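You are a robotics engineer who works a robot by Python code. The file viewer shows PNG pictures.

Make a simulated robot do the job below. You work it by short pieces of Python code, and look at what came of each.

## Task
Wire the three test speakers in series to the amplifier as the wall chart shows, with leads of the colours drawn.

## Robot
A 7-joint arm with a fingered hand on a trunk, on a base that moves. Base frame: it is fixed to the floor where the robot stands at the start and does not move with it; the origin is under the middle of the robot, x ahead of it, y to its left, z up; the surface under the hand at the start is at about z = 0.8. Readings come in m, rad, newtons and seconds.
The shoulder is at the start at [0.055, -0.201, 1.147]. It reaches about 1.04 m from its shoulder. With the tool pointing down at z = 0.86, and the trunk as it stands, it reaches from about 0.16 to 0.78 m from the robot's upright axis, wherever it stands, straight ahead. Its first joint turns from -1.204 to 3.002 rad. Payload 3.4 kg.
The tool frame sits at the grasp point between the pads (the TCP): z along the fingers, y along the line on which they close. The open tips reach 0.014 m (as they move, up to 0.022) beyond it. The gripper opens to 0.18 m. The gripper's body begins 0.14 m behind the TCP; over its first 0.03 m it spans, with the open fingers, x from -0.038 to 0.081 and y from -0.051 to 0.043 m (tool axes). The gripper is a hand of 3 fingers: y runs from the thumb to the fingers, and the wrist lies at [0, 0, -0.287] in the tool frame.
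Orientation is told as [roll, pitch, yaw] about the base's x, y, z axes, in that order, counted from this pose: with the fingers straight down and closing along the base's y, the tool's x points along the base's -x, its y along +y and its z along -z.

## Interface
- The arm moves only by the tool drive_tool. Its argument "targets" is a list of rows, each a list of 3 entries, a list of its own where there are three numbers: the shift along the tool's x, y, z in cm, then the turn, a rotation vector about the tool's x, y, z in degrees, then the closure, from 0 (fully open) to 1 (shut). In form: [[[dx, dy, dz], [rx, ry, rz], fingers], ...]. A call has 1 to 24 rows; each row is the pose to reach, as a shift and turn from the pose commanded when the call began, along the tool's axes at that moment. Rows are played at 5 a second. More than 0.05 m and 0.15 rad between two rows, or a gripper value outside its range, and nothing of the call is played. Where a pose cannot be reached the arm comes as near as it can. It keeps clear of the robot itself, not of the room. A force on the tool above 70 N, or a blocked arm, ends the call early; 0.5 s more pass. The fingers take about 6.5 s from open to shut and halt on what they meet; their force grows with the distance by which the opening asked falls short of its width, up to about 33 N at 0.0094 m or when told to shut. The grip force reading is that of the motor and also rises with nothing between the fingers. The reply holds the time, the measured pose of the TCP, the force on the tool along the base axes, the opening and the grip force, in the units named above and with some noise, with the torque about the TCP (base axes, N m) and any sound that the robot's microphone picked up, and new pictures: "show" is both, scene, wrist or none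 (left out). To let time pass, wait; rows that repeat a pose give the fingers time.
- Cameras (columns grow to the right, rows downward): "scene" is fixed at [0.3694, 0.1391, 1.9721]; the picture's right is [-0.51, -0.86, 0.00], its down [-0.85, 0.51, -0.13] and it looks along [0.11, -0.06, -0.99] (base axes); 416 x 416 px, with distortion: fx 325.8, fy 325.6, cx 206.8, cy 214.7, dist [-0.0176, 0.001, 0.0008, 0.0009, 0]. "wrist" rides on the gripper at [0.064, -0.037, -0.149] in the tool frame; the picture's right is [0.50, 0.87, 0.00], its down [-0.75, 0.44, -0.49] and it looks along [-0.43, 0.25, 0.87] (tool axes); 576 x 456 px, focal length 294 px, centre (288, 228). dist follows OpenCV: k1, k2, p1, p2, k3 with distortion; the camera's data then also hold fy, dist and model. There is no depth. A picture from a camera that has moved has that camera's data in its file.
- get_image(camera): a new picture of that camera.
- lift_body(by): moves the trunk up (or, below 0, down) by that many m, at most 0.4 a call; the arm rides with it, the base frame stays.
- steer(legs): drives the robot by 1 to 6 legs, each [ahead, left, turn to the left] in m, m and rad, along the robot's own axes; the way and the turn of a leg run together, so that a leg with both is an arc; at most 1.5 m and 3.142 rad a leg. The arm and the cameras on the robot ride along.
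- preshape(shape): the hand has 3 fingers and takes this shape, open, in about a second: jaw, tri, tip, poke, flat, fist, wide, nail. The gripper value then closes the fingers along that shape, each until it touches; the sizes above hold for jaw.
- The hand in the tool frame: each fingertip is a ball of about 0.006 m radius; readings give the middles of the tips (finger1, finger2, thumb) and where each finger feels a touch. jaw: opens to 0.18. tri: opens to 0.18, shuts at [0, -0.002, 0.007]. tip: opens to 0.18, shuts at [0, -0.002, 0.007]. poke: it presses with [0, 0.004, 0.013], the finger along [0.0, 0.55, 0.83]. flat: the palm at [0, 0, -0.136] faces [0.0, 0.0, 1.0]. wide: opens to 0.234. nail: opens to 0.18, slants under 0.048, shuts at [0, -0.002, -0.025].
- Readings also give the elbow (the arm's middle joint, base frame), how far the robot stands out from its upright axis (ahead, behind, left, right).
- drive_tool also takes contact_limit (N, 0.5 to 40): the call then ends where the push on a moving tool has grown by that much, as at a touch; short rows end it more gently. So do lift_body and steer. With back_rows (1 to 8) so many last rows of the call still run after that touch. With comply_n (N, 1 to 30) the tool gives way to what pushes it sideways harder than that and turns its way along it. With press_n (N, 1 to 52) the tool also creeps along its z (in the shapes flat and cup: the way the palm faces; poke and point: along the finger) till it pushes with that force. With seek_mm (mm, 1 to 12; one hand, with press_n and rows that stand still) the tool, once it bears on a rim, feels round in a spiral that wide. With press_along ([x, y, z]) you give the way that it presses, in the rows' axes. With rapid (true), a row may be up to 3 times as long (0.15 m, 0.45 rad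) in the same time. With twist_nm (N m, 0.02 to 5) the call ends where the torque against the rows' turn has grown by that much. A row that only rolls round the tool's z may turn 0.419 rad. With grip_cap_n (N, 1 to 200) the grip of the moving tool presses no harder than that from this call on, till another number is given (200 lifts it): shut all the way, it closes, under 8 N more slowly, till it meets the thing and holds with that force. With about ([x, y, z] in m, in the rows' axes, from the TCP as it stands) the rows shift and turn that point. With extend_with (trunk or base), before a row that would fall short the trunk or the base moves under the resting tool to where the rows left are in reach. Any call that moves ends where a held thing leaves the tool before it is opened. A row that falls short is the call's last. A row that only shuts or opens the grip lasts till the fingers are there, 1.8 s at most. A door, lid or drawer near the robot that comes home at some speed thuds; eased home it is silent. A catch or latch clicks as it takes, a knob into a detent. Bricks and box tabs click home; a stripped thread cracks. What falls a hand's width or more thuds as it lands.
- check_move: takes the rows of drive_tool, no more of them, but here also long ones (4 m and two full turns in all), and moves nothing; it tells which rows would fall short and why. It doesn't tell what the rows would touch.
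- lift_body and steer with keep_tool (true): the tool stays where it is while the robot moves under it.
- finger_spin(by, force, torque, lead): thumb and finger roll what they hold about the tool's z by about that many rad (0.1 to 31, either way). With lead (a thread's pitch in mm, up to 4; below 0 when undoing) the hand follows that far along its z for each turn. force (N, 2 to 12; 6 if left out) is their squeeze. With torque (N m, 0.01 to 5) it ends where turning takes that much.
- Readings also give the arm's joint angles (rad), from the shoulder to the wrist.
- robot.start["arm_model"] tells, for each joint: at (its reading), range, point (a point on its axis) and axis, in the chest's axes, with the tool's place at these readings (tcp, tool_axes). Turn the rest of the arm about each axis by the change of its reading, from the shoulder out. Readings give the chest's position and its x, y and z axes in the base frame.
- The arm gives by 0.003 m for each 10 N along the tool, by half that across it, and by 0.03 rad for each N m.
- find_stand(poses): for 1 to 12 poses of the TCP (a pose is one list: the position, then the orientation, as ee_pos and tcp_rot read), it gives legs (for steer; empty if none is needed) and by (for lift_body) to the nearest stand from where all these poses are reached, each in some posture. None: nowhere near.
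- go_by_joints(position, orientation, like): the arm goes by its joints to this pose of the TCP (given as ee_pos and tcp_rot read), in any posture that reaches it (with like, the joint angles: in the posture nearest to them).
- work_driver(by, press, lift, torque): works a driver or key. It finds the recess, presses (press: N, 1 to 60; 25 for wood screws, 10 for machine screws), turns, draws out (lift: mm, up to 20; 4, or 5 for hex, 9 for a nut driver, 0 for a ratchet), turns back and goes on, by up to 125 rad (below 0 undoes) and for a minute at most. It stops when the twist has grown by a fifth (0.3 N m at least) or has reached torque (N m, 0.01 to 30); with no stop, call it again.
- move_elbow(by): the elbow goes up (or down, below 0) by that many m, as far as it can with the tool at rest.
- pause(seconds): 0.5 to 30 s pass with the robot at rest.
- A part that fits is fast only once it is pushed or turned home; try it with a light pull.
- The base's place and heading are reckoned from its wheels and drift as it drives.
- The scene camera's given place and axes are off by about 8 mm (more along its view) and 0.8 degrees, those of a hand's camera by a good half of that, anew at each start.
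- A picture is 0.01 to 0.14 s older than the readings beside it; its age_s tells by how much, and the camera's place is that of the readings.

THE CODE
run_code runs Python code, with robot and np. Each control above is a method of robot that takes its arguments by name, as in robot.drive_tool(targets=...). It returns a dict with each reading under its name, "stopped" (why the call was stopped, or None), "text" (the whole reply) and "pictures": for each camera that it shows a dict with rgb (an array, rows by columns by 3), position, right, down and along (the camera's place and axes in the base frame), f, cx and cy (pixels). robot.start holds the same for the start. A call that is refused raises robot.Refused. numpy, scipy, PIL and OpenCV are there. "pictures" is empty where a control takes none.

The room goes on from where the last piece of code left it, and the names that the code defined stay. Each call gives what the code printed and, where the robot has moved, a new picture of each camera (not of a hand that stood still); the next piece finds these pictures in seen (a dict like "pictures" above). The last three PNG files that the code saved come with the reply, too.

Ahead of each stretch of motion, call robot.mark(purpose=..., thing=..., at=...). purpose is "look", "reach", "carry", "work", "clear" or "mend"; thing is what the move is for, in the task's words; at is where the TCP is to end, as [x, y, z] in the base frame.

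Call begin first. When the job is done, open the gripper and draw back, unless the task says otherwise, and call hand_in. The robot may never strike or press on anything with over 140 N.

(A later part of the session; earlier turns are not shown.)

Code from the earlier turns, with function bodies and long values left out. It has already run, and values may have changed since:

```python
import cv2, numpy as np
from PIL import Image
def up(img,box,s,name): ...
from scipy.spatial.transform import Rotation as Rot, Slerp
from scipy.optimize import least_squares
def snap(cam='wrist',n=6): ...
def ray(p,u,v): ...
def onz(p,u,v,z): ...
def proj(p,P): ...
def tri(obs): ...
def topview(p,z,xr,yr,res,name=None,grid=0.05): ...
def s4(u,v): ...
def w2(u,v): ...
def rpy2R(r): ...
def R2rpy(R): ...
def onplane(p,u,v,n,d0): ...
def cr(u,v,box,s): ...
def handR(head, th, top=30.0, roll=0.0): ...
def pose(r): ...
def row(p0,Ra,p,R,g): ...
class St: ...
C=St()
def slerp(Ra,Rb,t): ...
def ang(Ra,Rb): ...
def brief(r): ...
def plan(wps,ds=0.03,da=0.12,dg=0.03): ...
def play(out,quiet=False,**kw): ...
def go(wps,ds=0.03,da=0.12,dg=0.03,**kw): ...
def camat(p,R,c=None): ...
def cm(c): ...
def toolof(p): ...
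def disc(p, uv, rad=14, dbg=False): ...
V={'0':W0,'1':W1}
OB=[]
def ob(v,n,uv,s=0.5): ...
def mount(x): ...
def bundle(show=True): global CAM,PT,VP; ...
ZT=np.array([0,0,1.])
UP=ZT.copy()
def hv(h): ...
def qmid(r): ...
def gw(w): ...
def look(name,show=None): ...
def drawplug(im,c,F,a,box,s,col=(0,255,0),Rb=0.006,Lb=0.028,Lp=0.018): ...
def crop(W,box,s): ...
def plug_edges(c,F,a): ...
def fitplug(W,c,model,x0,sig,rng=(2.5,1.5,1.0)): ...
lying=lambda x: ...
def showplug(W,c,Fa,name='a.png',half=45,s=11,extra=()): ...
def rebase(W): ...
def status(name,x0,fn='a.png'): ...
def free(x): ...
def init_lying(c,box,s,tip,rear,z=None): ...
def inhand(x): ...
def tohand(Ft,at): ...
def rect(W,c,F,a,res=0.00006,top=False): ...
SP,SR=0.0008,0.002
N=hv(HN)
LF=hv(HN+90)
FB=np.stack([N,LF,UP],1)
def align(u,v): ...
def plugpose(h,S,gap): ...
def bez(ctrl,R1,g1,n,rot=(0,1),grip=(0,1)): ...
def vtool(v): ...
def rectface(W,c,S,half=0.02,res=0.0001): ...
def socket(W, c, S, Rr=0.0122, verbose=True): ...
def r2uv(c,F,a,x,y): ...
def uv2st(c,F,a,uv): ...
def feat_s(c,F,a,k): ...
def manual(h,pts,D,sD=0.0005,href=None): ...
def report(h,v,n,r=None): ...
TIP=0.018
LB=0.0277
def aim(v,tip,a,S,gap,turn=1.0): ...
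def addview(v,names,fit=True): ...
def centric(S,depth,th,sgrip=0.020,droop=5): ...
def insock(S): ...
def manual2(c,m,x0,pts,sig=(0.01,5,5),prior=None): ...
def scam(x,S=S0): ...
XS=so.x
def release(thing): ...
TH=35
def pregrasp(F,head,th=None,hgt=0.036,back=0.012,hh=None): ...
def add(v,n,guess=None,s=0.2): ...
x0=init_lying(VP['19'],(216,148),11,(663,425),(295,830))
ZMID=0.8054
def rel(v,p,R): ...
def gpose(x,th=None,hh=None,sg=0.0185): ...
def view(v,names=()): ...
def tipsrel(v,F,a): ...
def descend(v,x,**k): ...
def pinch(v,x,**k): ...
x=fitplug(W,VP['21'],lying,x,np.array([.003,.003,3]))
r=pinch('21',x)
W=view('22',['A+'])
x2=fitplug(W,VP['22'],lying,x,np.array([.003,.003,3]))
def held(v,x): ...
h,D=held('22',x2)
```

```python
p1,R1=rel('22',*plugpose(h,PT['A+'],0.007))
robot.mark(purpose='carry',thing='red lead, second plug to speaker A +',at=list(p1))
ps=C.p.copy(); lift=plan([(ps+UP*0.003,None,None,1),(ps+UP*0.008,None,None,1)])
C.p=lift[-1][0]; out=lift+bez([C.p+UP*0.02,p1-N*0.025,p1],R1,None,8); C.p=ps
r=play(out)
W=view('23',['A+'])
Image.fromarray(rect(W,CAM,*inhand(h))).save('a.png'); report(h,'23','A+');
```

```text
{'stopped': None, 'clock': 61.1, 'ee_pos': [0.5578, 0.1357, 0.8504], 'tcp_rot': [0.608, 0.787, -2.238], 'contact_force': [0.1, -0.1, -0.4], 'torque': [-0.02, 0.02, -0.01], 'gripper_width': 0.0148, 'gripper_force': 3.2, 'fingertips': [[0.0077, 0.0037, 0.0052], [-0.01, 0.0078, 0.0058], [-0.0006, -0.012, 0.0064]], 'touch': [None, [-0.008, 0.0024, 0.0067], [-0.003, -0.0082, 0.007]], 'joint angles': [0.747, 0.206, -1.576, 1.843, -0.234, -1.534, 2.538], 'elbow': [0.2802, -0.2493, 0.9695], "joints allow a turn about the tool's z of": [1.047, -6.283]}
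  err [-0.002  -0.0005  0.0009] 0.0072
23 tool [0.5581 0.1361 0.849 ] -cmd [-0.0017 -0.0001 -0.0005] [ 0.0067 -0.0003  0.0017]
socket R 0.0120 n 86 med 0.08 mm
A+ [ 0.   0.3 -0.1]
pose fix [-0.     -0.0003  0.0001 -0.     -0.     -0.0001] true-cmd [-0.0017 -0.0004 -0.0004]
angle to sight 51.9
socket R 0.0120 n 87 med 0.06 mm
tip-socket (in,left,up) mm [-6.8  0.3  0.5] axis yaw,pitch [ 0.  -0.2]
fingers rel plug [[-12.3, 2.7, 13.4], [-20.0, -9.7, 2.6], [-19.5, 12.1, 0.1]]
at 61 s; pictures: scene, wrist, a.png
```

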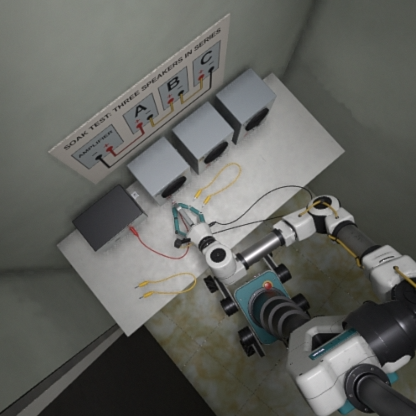

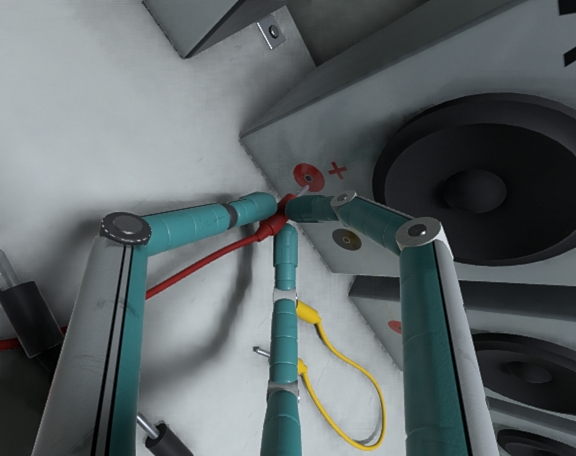

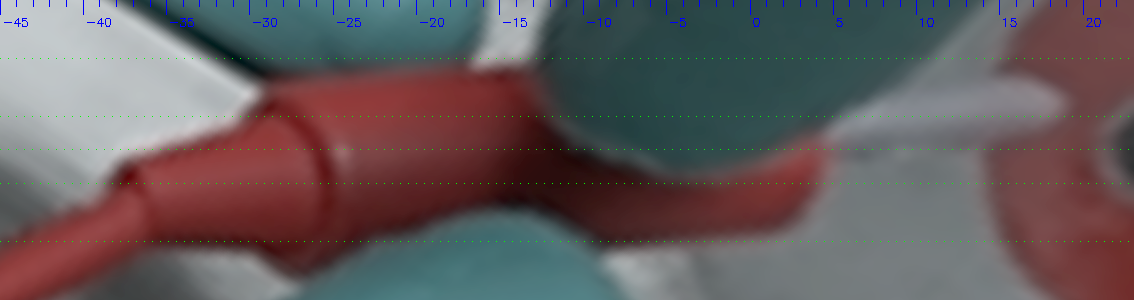

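```python
h=manual(h,[('c',148,204),('e',480,70),('e',320,84),('e',630,250),('e',750,235),('c',1050,104),('crease',331,183),('boot',148,204),('front',828,132),('tip',1070,103)],D)
tip,a,S=report(h,'23','A+')
p1,R1=aim('23',tip,a,S,0.0015)
robot.mark(purpose='work',thing='red plug into speaker A +',at=list(p1+N*0.02))
r=go([(p1,R1,None,3)])
W=view('24',['A+']); report(h,'24','A+')
Image.fromarray(np.vstack([rect(V[v],CAM,*inhand(h)) for v in ('23','24')])).save('a.png')
```

```text
h [ 0.0054  0.0015  0.0225 40.4661  1.9391] res [-0.  -1.1  0.1 -0.4 -0.9  0.4  0.1  0.1 -0.3  0.2  0.2  0.9  0.8]
socket R 0.0120 n 87 med 0.06 mm
tip-socket (in,left,up) mm [-6.9 -1.5  3.1] axis yaw,pitch [-4.5  5.2]
fingers rel plug [[-11.2, 1.4, 13.6], [-19.0, -11.0, 2.8], [-20.4, 10.9, 1.7]]
{'stopped': None, 'clock': 62.3, 'ee_pos': [0.565, 0.1341, 0.8486], 'tcp_rot': [0.529, 0.725, -2.215], 'contact_force': [-0.4, 0.2, 0.9], 'torque': [0.01, -0.03, -0.01], 'gripper_width': 0.0148, 'gripper_force': 3.4, 'fingertips': [[0.0077, 0.0037, 0.0052], [-0.0112, 0.0068, 0.0062], [-0.0003, -0.0116, 0.0073]], 'touch': [None, [-0.0094, 0.0014, 0.0071], [-0.0031, -0.0082, 0.0068]], 'joint angles': [0.778, 0.241, -1.529, 1.887, -0.093, -1.489, 2.442], 'elbow': [0.288, -0.2634, 0.9812], "joints allow a turn about the tool's z of": [1.396, -6.283]}
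  err [-0.001  -0.0016 -0.0013] 0.0088
24 tool [0.5626 0.1338 0.8491] -cmd [-0.0034 -0.0018 -0.0007] [ 0.0087 -0.0027 -0.0007]
socket R 0.0121 n 73 med 0.08 mm
A+ [ 0.  -0.8 -2.2]
pose fix [ 0.001   0.0004  0.0009  0.0001 -0.0003  0.0001] true-cmd [-0.0024 -0.0014  0.0002]
socket R 0.0120 n 72 med 0.08 mm
tip-socket (in,left,up) mm [-2.3 -0.9  0.8] axis yaw,pitch [-0.1  0.2]
fingers rel plug [[-11.2, 1.4, 13.6], [-19.7, -10.7, 1.3], [-19.4, 10.7, 1.4]]
angle to sight 54.5
angle to sight 54.5
at 62 s; pictures: scene, wrist, a.png
```

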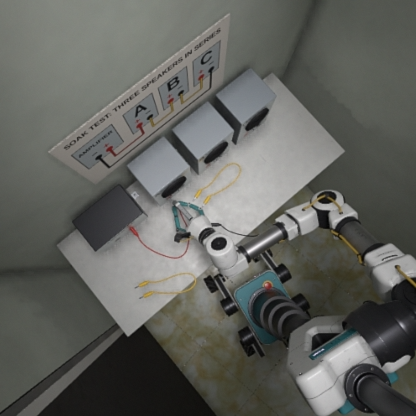

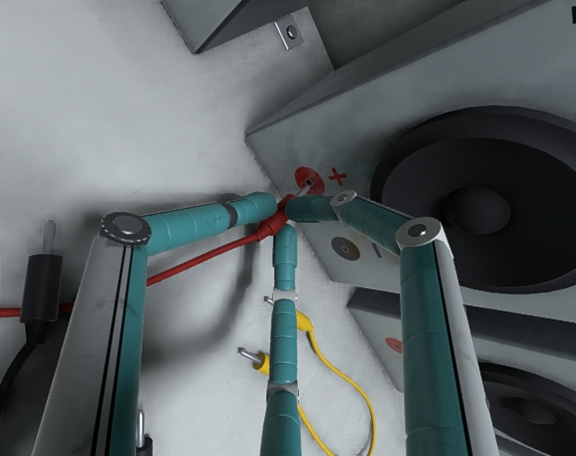

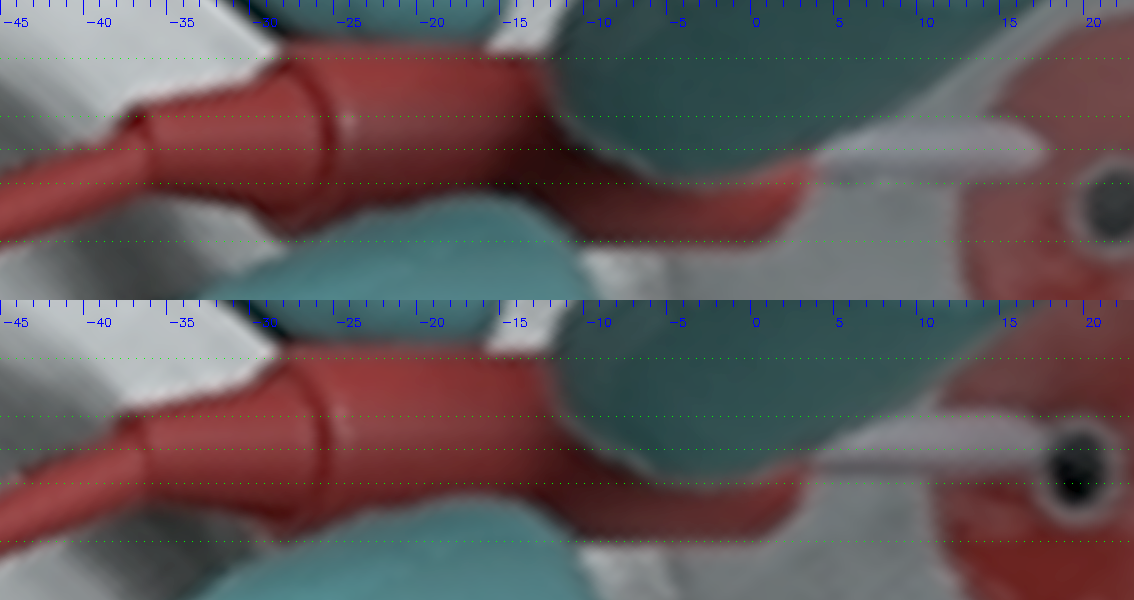

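```python
h=manual(h,[('c',143,157),('e',520,53),('e',320,48),('e',620,246),('e',740,243),('c',980,143),('crease',325,150),('boot',143,155),('front',815,150),('tip',1046,142)],D)
tip,a,S=report(h,'24','A+')
def start(v,tip,a,S,push=0.006):
    p1,R1=aim(v,tip,a,S,0.001,0); print('corr',((p1-C.p)@FB*1000).round(1))
    r=go([(p1,R1,None,2),(p1+N*(0.001+push),None,None,5),(None,None,None,2)],quiet=True)
    print(r['stopped'],'force',np.array(r['mean force'])@FB,'grip',r['gripper_force'],r['gripper_width'],r.get('heard'),r['elbow']); return r
r=start('24',tip,a,S)
W=view('25',['A+']); tip,a,S=report(h,'25','A+')
Image.fromarray(np.vstack([rect(W,CAM,*inhand(h)),rect(W,VP['25'],*insock(S)([0.0035,0,0]))])).save('a.png')
```

```text
h [ 0.0054  0.0017  0.0221 41.1858  2.6093] res [ 0.7 -1.2  1.2 -0.4 -0.7  0.4 -0.  -0.4  0.7 -0.3 -0.1  0.1  0.1]
socket R 0.0120 n 72 med 0.08 mm
tip-socket (in,left,up) mm [-2.7 -1.3  1.2] axis yaw,pitch [-0.8  0.9]
fingers rel plug [[-10.7, 1.4, 13.6], [-19.2, -10.7, 1.3], [-19.2, 10.7, 1.6]]
corr [ 1.7  1.3 -1.2]
None force [-2.2485 -0.2751  0.08  ] grip 6.8 0.0137 None [0.2942, -0.2581, 0.9833]
25 tool [0.5722 0.1364 0.8485] -cmd [-0.0021 -0.002  -0.0001] [ 0.0104 -0.003  -0.0006]
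socket R 0.0119 n 56 med 0.08 mm
A+ [ 0.  -0.7 -0. ]
pose fix [ 0.      0.0006 -0.0001  0.      0.      0.0001] true-cmd [-0.0021 -0.0014 -0.0002]
socket R 0.0119 n 57 med 0.08 mm
tip-socket (in,left,up) mm [ 6.3 -0.1 -0.5] axis yaw,pitch [-0.8  0.9]
fingers rel plug [[-12.4, -0.2, 11.3], [-18.5, -9.7, 1.3], [-20.1, 10.7, 2.0]]
angle to sight 54.9
angle to sight 55.0
at 68 s; pictures: scene, wrist, a.png
```

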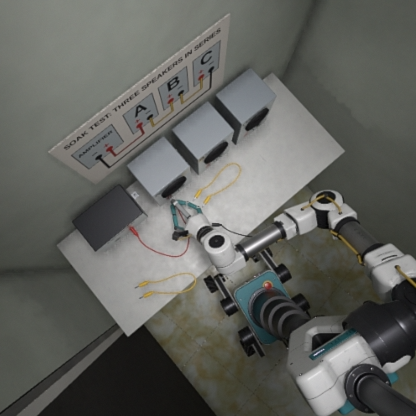

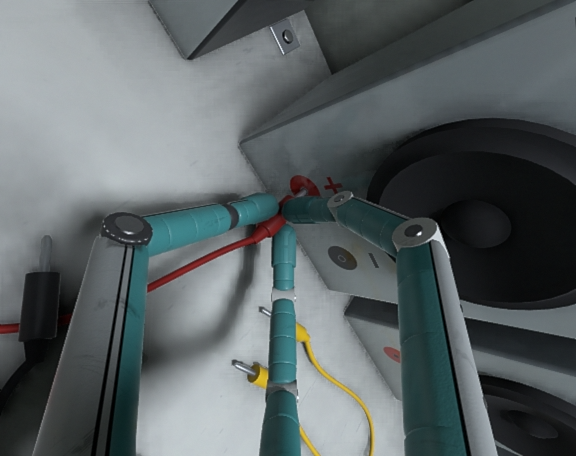

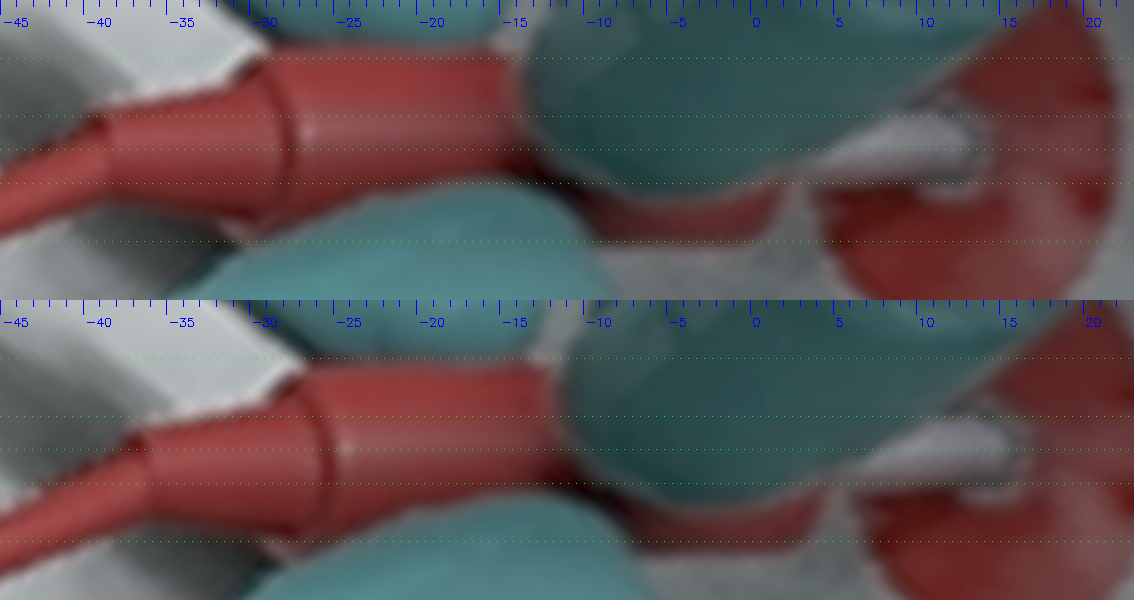

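```python
def push(d,n=3,extra=(0,0),**kw):
    r=go([(C.p+N*d+LF*extra[0]+UP*extra[1],None,None,n),(None,None,None,2)],quiet=True,**kw)
    print(r['stopped'],'force',np.array(r.get('mean force',r['contact_force']))@FB,'grip',r['gripper_force'],r['gripper_width'],'heard',r.get('heard'),'elbow',r['elbow']); return r
r=push(0.005)
W=view('26',['A+']); tip,a,S=report(h,'26','A+')
Image.fromarray(np.vstack([rect(W,CAM,*inhand(h)),rect(W,VP['26'],*insock(S)([0.0035,0,0]))])).save('a.png')
```

```text
None force [-3.714   0.3508  1.12  ] grip 4.9 0.0123 heard None elbow [0.2906, -0.2595, 0.9823]
26 tool [0.5762 0.1371 0.8495] -cmd [-0.0031 -0.0021  0.0008] [ 0.0112 -0.0009 -0.0009]
socket R 0.0120 n 54 med 0.07 mm
A+ [ 0.  -1.1 -1.7]
pose fix [ 0.0008  0.0007  0.0005  0.0001 -0.0001  0.0001] true-cmd [-0.0023 -0.0014  0.0014]
socket R 0.0120 n 54 med 0.08 mm
tip-socket (in,left,up) mm [11.1  0.1  1.1] axis yaw,pitch [-0.8  0.8]
fingers rel plug [[-14.6, 1.3, 10.5], [-17.8, -8.5, 3.7], [-19.9, 9.3, 3.1]]
angle to sight 54.9
angle to sight 56.6
at 69 s; pictures: scene, wrist, a.png
```

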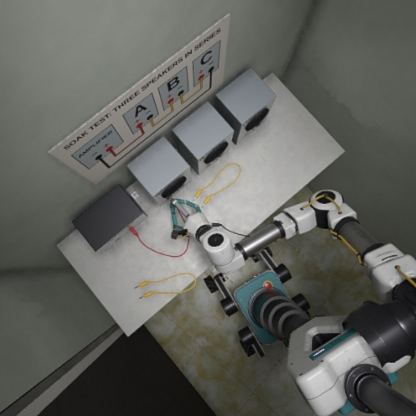

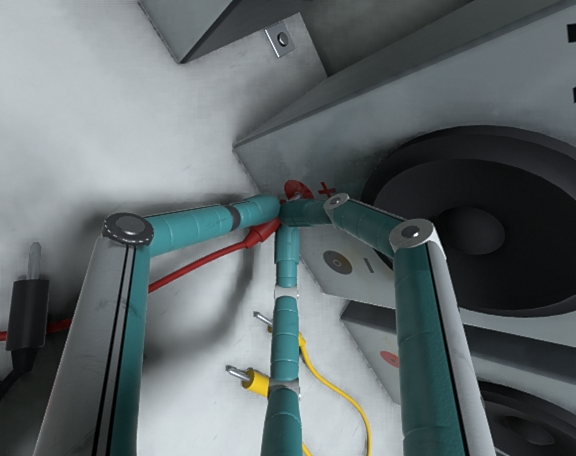

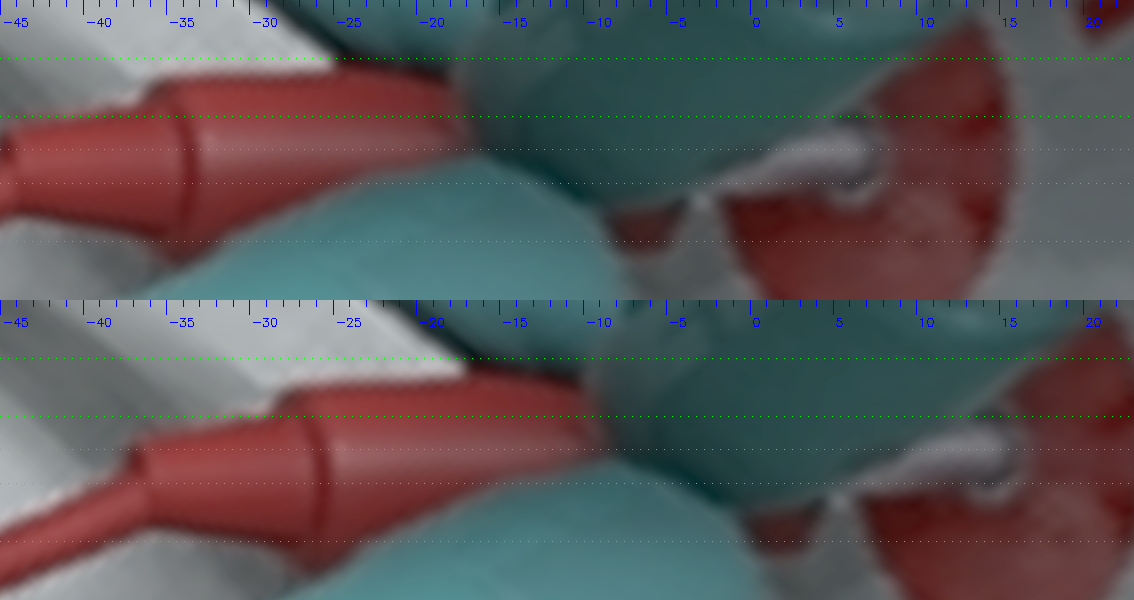

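```python
def regrip(v,S,th=23,depth=0.0035):
    pn,Rn=centric(S,depth,th,sgrip=0.019,droop=2.5); p_,R_=vtool(v); pc0,Rc0=V[v]['cmd']
    pc,Rc=pn+(pc0-p_),Rn@R_.T@Rc0
    return go([(C.p-N*0.001,None,gw(0.024),2),(None,None,None,2),(pc,Rc,gw(0.024),4)],quiet=True)
def freeplug(v,n,others=(),x0=(0.0035,0,3)):
    W=view(v,[n,*others]); c=VP[v]; uv,S=socket(W,c,PT[n],Rr=0.012); m=insock(S)
    xs=fitplug(W,c,m,list(x0),np.array([.002,4,4]),rng=(4,2.5,1.5,1)); tipsrel(v,*m(xs))
    Image.fromarray(rect(W,c,*m(xs))).save('a.png'); up(W['rgb'],(235,160,335,260),8,'b.png'); return S,xs
r=regrip('25',PT['A+']); brief(r)
S,xs=freeplug('27','A+')
```

```text
{'stopped': None, 'clock': 73.5, 'ee_pos': [0.5659, 0.1327, 0.839], 'tcp_rot': [0.87, 0.919, -1.993], 'contact_force': [-0.4, 0.2, -0.1], 'torque': [-0.01, 0.03, 0.02], 'gripper_width': 0.0256, 'gripper_force': 0.1, 'fingertips': [[0.0158, 0.009, 0.0072], [-0.0169, 0.0086, 0.0064], [0.0002, -0.0184, 0.0072]], 'joint angles': [0.698, 0.251, -1.653, 1.738, -0.532, -1.386, 2.658], 'elbow': [0.2611, -0.2668, 0.96], "joints allow a turn about the tool's z of": [1.047, -6.283]}
27 tool [0.5652 0.133  0.839 ] -cmd [-0.0017 -0.0029 -0.0015] [ 0.0063 -0.0043  0.0025]
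socket R 0.0120 n 60 med 0.07 mm
A+ [-0.  -0.8 -0.1]
pose fix [ 0.0001  0.0007 -0.0001 -0.      0.      0.0002] true-cmd [-0.0015 -0.0022 -0.0016]
socket R 0.0120 n 59 med 0.07 mm
plugfit [0.001  0.9611 5.6772] sd [0.0002 0.4369 0.7048] n [25, 7, 3, 3] res [0.15, 0.1, -0.06, 0.15]
tips rel plug [[-7.3, -0.3, 16.3], [-22.0, -16.2, -8.2], [-20.1, 15.7, -7.6]]
angle to sight 44.8
at 73 s; pictures: scene, wrist, a.png, b.png
```

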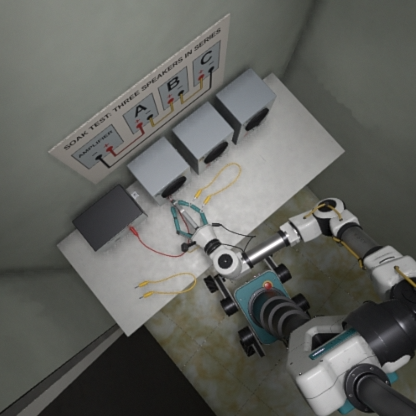

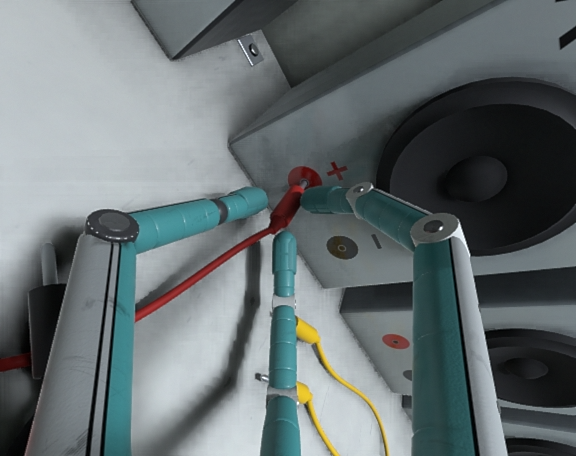

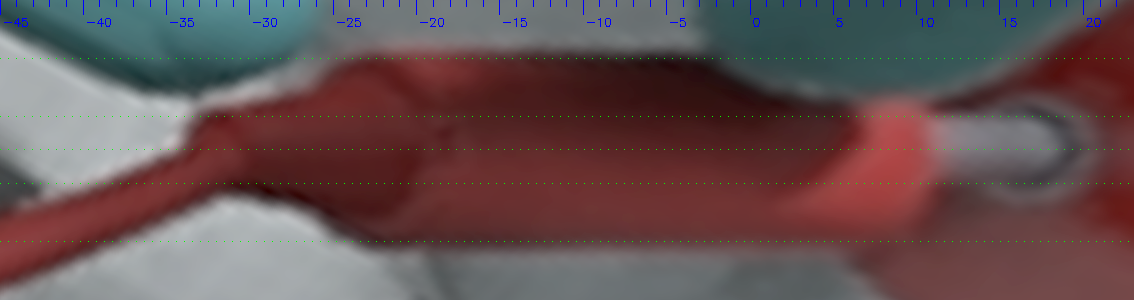

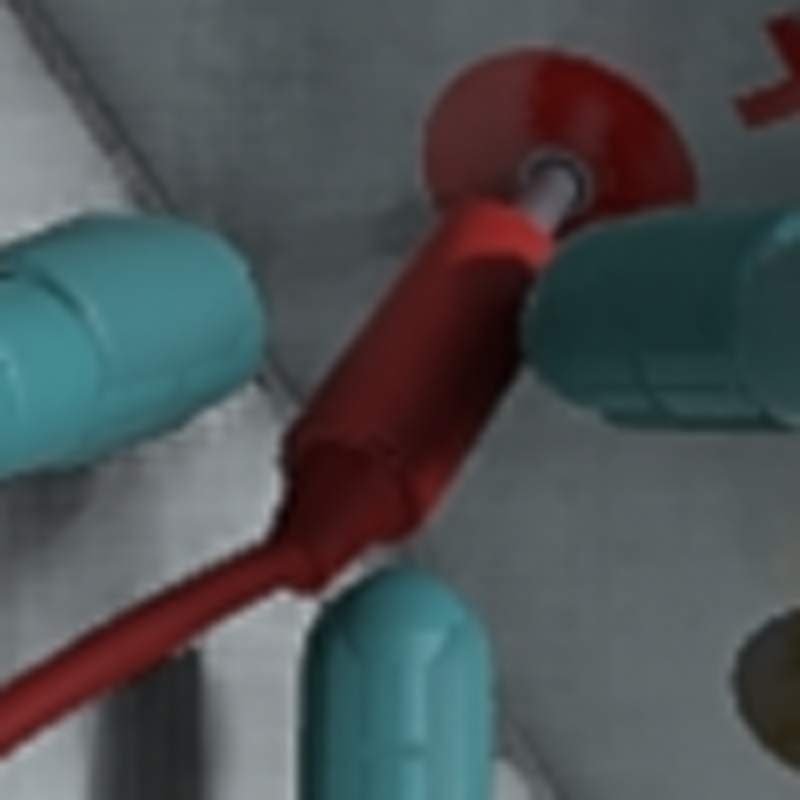

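```python
def home(v,S,depth):
    p_,R_=vtool(v); e=(p_+R_@(0.007*ZT)-S)@FB; print('grip centre',(e*1000).round(1))
    p1=C.p-LF*e[1]-UP*(e[2]+0.0002)-N*(e[0]+TIP-depth+0.0195)
    r=go([(p1,None,gw(0.015),2),(None,None,1.0,1),(None,None,None,2)],grip_cap_n=14,quiet=True)
    print('force',np.array(r['mean force'])@FB,'grip',r['gripper_force'],r['fingertips'],r.get('touch'))
    assert r['gripper_force']>9 and all(t is not None for t in r['touch'])
    return push(TIP-depth+0.007,9,extra=(0,0.0005),contact_limit=18.)
r=home('27',S,0.006)
W=view('28',['A+']); Image.fromarray(rect(W,VP['28'],*insock(PT['A+'])([0.018,0,0]))).save('a.png')
```

```text
grip centre [-33.1  -0.9  -2.8]
force [-0.2524  0.1852  0.61  ] grip 14.1 [[0.0074, 0.005, 0.0045], [-0.0075, 0.0044, 0.0051], [-0.0006, -0.0117, 0.0041]] [[0.006, 0.0031, 0.0074], [-0.0044, 0.0023, 0.0056], [-0.0007, -0.0084, 0.0053]]
None force [-10.2506  -2.0421   2.33  ] grip 14.1 0.0176 heard snap elbow [0.2681, -0.2591, 0.9626]
28 tool [0.5813 0.1382 0.8439] -cmd [-0.0057 -0.002   0.0003] [ 0.0075 -0.0036  0.0017]
socket R 0.0119 n 43 med 0.07 mm
A+ [-0.   0.5  0.4]
pose fix [-0.0002 -0.0004 -0.0002 -0.      0.     -0.0001] true-cmd [-0.0059 -0.0025  0.0001]
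angle to sight 40.1
at 78 s; pictures: scene, wrist, a.png
```

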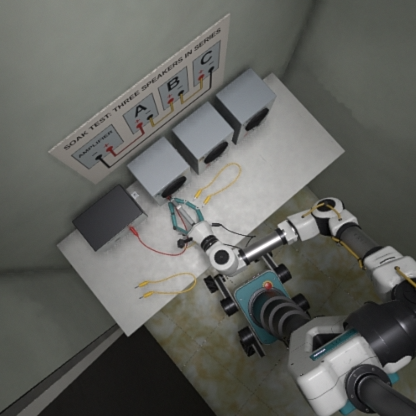

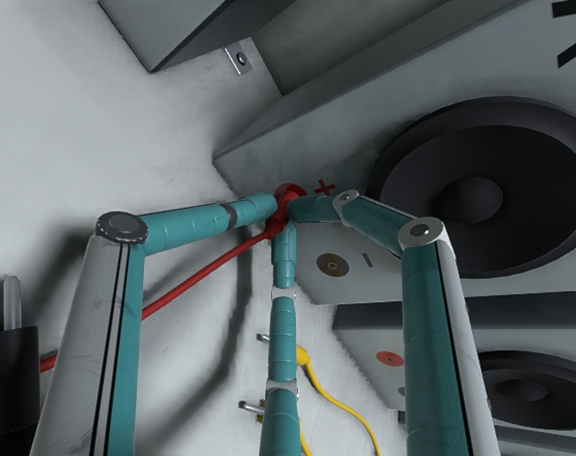

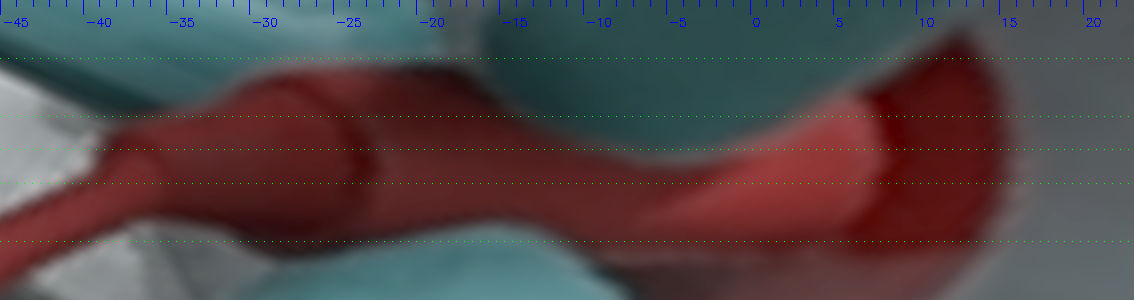

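```python
def tug(target=2.5):
    f=-(np.array(C.last.get('mean force',C.last['contact_force']))@N)
    r=go([(C.p-N*(f+target)*0.00074,None,None,2),(None,None,None,2)],quiet=True)
    f=np.array(r['mean force'])@FB; print('pull',f,r.get('heard')); return f[0]
f=tug()
if f>1:
    r=release('red plug in speaker A +')
    W=view('29',['A+']); Image.fromarray(rect(W,VP['29'],*insock(PT['A+'])([0.018,0,0]))).save('a.png')
def top(name='b.png',xr=(0.25,0.75),yr=(-0.45,0.5),res=0.0008):
    global SC
    SC=scam(XS,snap('scene',10)); topview(SC,0.806,xr,yr,res,name)
top()
```

```text
pull [ 2.2966 -0.8085  0.22  ] None
{'stopped': None, 'clock': 81.6, 'ee_pos': [0.5573, 0.1324, 0.8778], 'tcp_rot': [0.869, 0.921, -1.997], 'contact_force': [-0.6, 1.2, -0.4], 'torque': [0.02, -0.02, -0.03], 'gripper_width': 0.0328, 'gripper_force': 0.1, 'fingertips': [[0.02, 0.0106, 0.0072], [-0.02, 0.011, 0.0066], [-0.0005, -0.023, 0.0077]], 'joint angles': [0.716, 0.257, -1.628, 1.845, -0.497, -1.459, 2.588], 'elbow': [0.2664, -0.267, 0.9605], "joints allow a turn about the tool's z of": [1.047, -6.283]}
  err [-0.0006 -0.0029 -0.0008] 0.0089
29 tool [0.5576 0.1319 0.8777] -cmd [-0.0003 -0.0034 -0.0009] [ 0.0083 -0.0041  0.0031]
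socket R 0.0119 n 65 med 0.09 mm
A+ [-0.  -0.8  0.4]
pose fix [-0.0001  0.0007 -0.0004  0.0002  0.0001  0.0002] true-cmd [-0.0005 -0.0026 -0.0013]
angle to sight 41.7
at 82 s; pictures: scene, wrist, a.png, b.png
```

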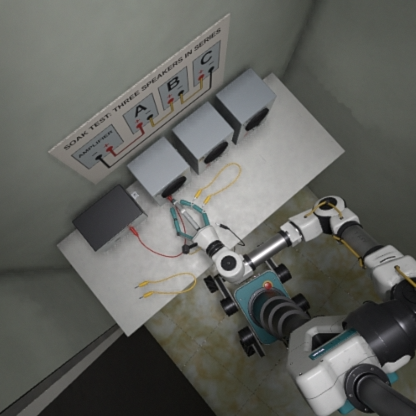

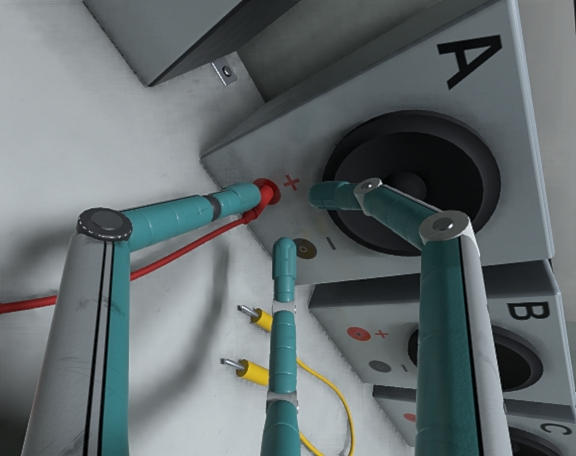

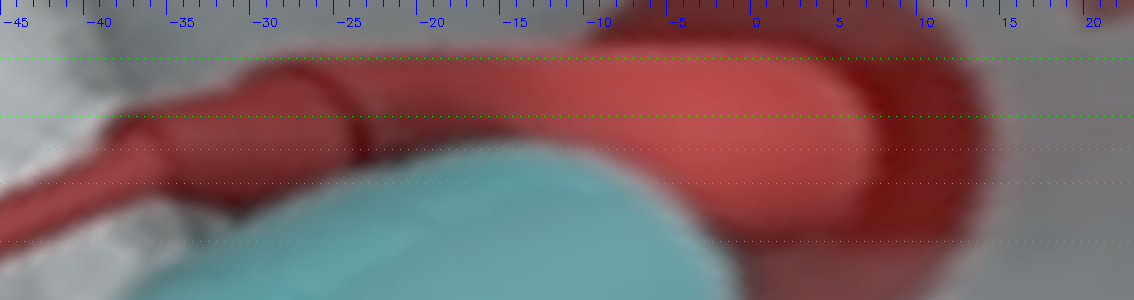

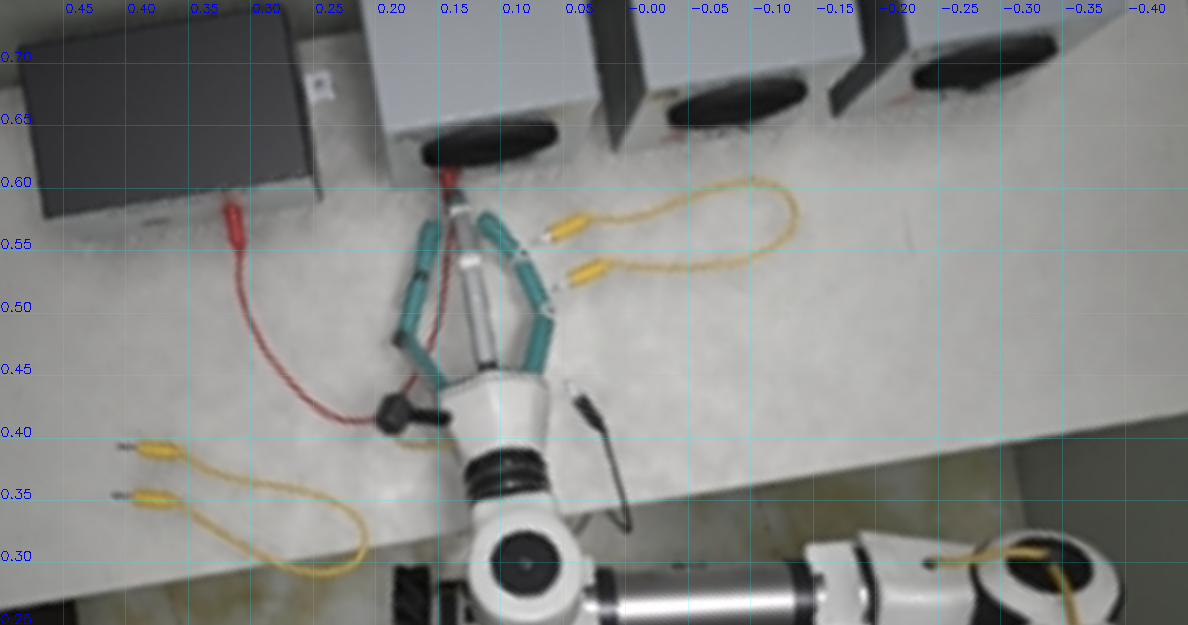

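```python
Sa=SC; Sb=scam(XS,snap('scene',6))
Image.fromarray(np.hstack([topview(s,0.806,(0.2,0.55),(-0.1,0.28),0.0006) for s in (Sa,Sb)])).save('a.png')
ims=[]
for v in ('24','25','26','28'):
    c=dict(VP[v]); c['rgb']=V[v]['rgb']; ims.append(topview(c,0.808,(0.38,0.52),(0.06,0.2),0.0004,None,0.02))
Image.fromarray(np.hstack(ims)).save('b.png')
```

```text
at 83 s; pictures: a.png, b.png
```

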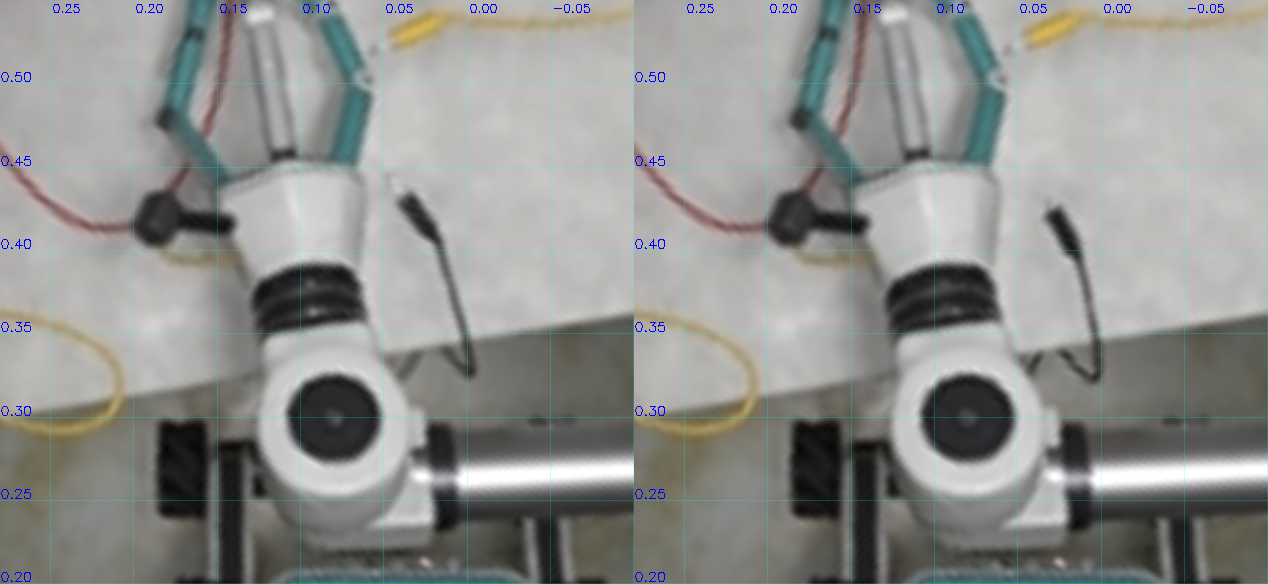

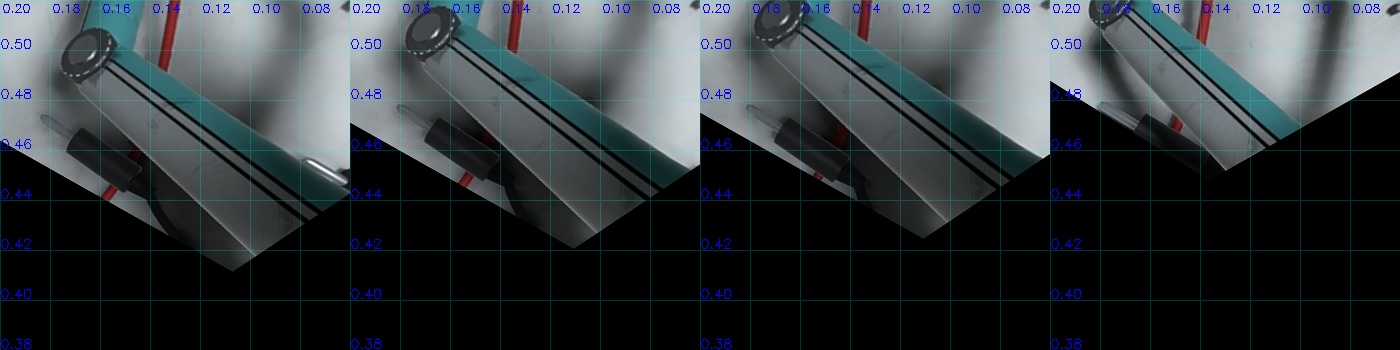

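```python
Sc=scam(XS,snap('scene',1))
for hd,th in ((30,40),(35,48)):
    p1,R1=pregrasp((0.422,0.031),hd,th)
    print(robot.check_move(targets=[row(C.p,C.R,p1,R1,.8),row(C.p,C.R,p1-UP*0.04,R1,.8)])['text'])
Image.fromarray(topview(Sc,0.806,(0.2,0.55),(-0.1,0.28),0.0006)).save('a.png')
```

```text
every row is in reach
fingertips at the last pose, as now bent (base frame): [[0.412, 0.024, 0.823], [0.402, -0.004, 0.797], [0.384, 0.03, 0.796]]
every row is in reach
fingertips at the last pose, as now bent (base frame): [[0.415, 0.025, 0.82], [0.405, -0.006, 0.797], [0.383, 0.027, 0.797]]
at 83 s; pictures: scene, wrist, a.png
```

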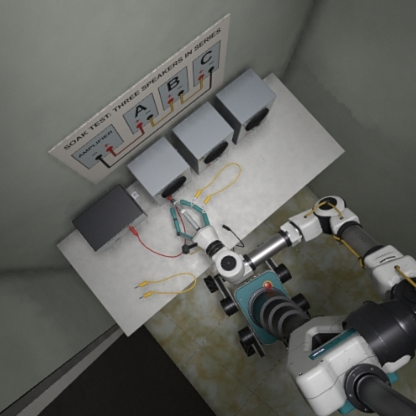

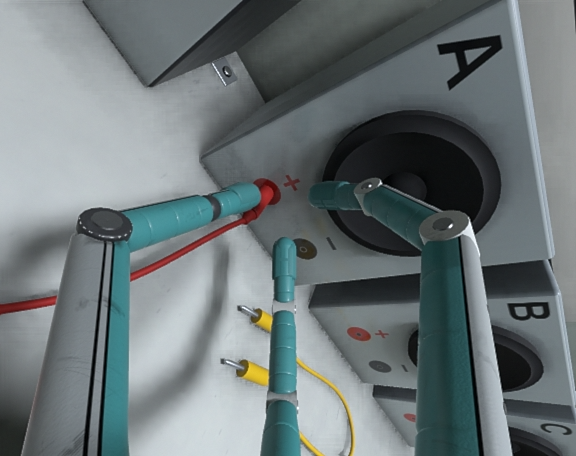

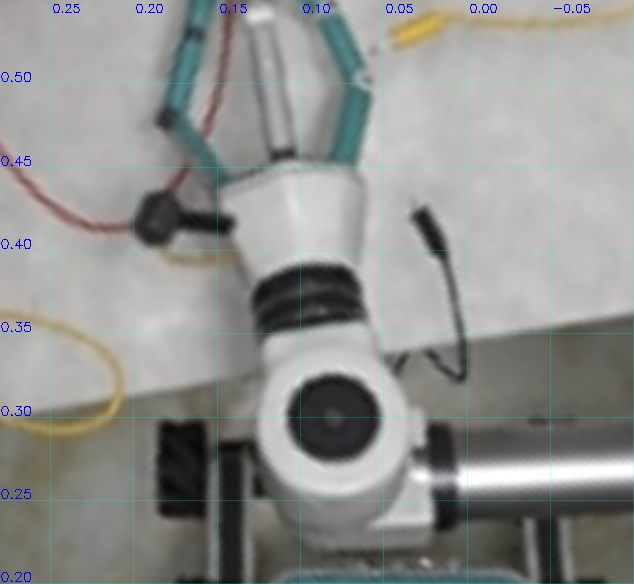

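```python
OFF=np.array([0.001,0.002,0.001]); Roff=Rot.from_rotvec([-0.007,0.004,-0.001]).as_matrix()
p1,R1=pregrasp((0.423,0.029),27,38,hgt=0.026,back=0.006)
robot.mark(purpose='reach',thing='black lead, first plug',at=[0.408,0.021,0.816])
r=play(bez([C.p+[-0.04,-0.03,0.003],p1+[0.015,0.012,0.025],p1],R1,gw(0.034),7))
W=view('30'); SC=scam(XS,snap('scene',2))
showplug(W,VP['30'],[lying([0.423,0.029,27])],half=60,s=8)
Image.fromarray(topview(SC,0.806,(0.2,0.55),(-0.1,0.28),0.0006)).save('b.png')
```

```text
{'stopped': None, 'clock': 85.5, 'ee_pos': [0.3989, 0.0169, 0.8432], 'tcp_rot': [0.569, 0.748, -1.924], 'contact_force': [0.3, 1.2, -0.1], 'torque': [-0.02, 0.02, 0.04], 'gripper_width': 0.0328, 'gripper_force': 0.1, 'fingertips': [[0.02, 0.0106, 0.0072], [-0.02, 0.011, 0.0066], [-0.0005, -0.023, 0.0077]], 'joint angles': [0.637, 0.75, -1.778, 2.382, -0.422, -1.319, 2.435], 'elbow': [0.198, -0.4407, 1.0062], "joints allow a turn about the tool's z of": [1.571, -6.109]}
  err [-0.0025 -0.0026 -0.0004] 0.0076
30 tool [0.4001 0.0155 0.8421] -cmd [-0.0014 -0.004  -0.0015] [ 0.0043 -0.0012 -0.0024]
pose fix [0. 0. 0. 0. 0. 0.] true-cmd [-0.0014 -0.004  -0.0015]
a.png box [209 136 329 256] scale 8
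at 86 s; pictures: scene, wrist, a.png, b.png
```

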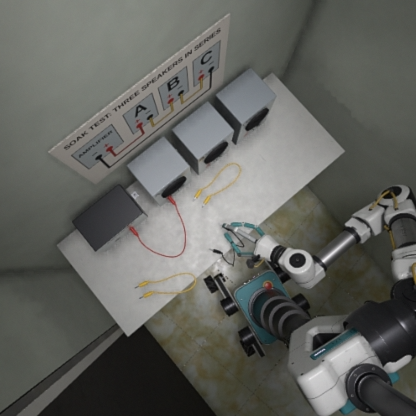

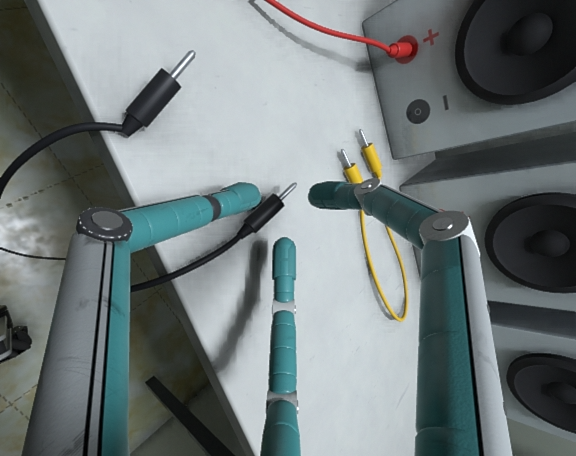

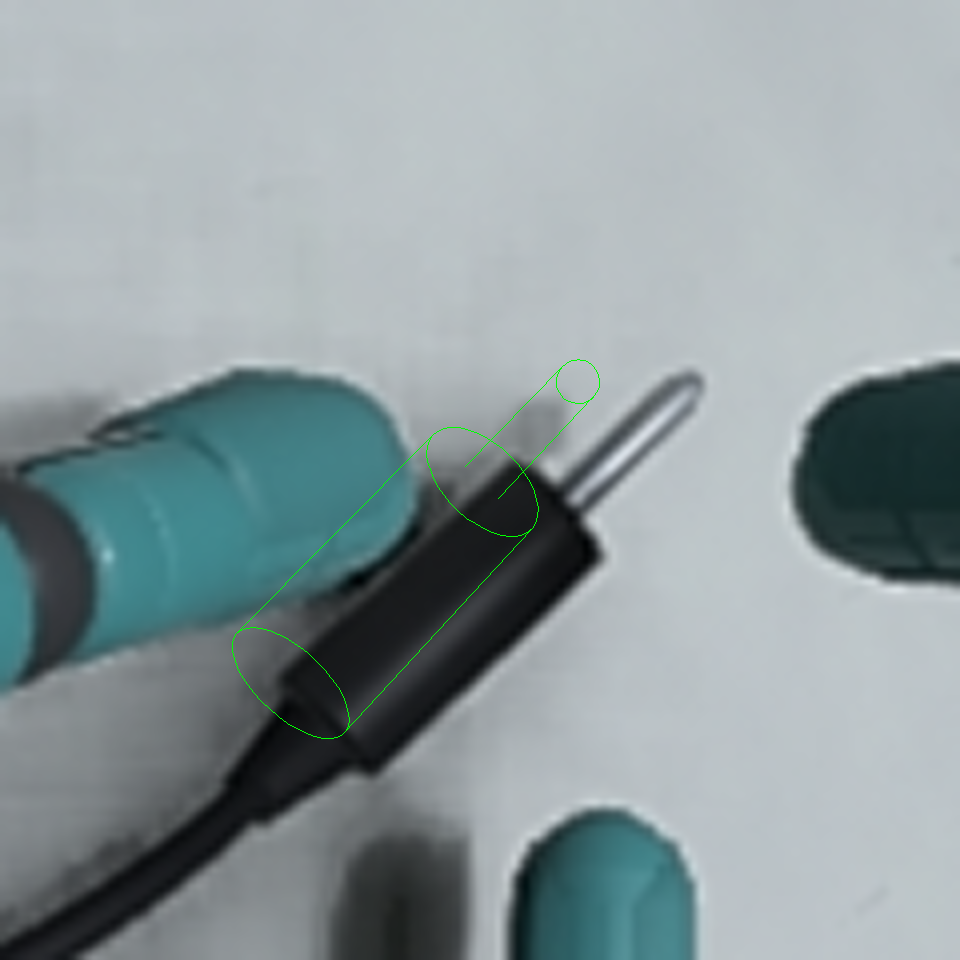

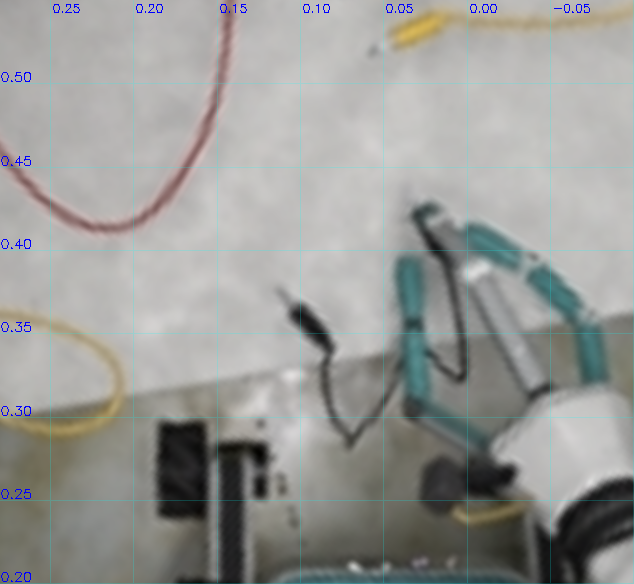

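```python
def tilted(x):  # rear centre x,y, heading, nose-up pitch
    a=hv(x[2])*np.cos(np.radians(x[3]))+UP*np.sin(np.radians(x[3]))
    return np.array([x[0],x[1],0.7998+0.0058*np.cos(np.radians(x[3]))])+a*LB,a
def fitpts(c,m,x0,pts,sig):
    f=lambda x:np.concatenate([(proj(c,m(x)[0]+s*m(x)[1])-uv)/0.7 for s,uv in pts]+[(x-np.array(x0))/sig])
    so=least_squares(f,x0,x_scale=sig); print(so.x,so.fun.round(1)); return so.x
def refix(v,names):
    W=V[v]; T=toolof(W); c=camat(*T,CAM)
    for n in names: ob(v,n,socket(W,c,PT[n],Rr=0.012)[0],0.2)
    o=[o for o in OB if o[0]==v and o[1] in PT]
    cf=lambda x: camat(T[0]+x[:3],Rot.from_rotvec(x[3:]).as_matrix()@T[1],CAM)
    so=least_squares(lambda x:np.concatenate([(proj(cf(x),PT[n])-uv)/s for _,n,uv,s in o]+[x[:3]/SP,x[3:]/SR]),np.zeros(6),x_scale=.001)
    VP[v]=cf(so.x); print('fix',so.x)
refix('30',['A-']); c=VP['30']
xl=fitpts(c,tilted,[0.347,0.087,42,20],[(TIP,(194,51)),(0,(169,79)),(-LB,(137,118))],np.array([.02,.02,20,20]))
xl=fitplug(W,c,tilted,xl,np.array([.002,.002,3,3]))
showplug(W,c,[tilted(xl)],half=75,s=6)
print(proj(SC,[tilted(xl)[0]+TIP*tilted(xl)[1]]),proj(SC,[(0.377,0.113,.806)]))
```

```text
socket R 0.0120 n 90 med 0.07 mm
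fix [-0.0003  0.0011 -0.0004 -0.0002  0.0006  0.0016]
[ 0.3468  0.0834 43.5186 26.2081] [-1.1  0.4  2.6 -1.7 -1.4  1.3 -0.  -0.2  0.1  0.3]
plugfit [ 0.3467  0.0836 43.0942 25.5341] sd [0.0001 0.0001 0.1377 0.7878] n [26, 12, 9, 1] res [-0.09, 0.27, -0.0, 0.0]
a.png box [ 96   3 246 153] scale 6
[[209.2534 248.3105]] [[208.8459 248.5557]]
at 86 s; pictures: a.png
```

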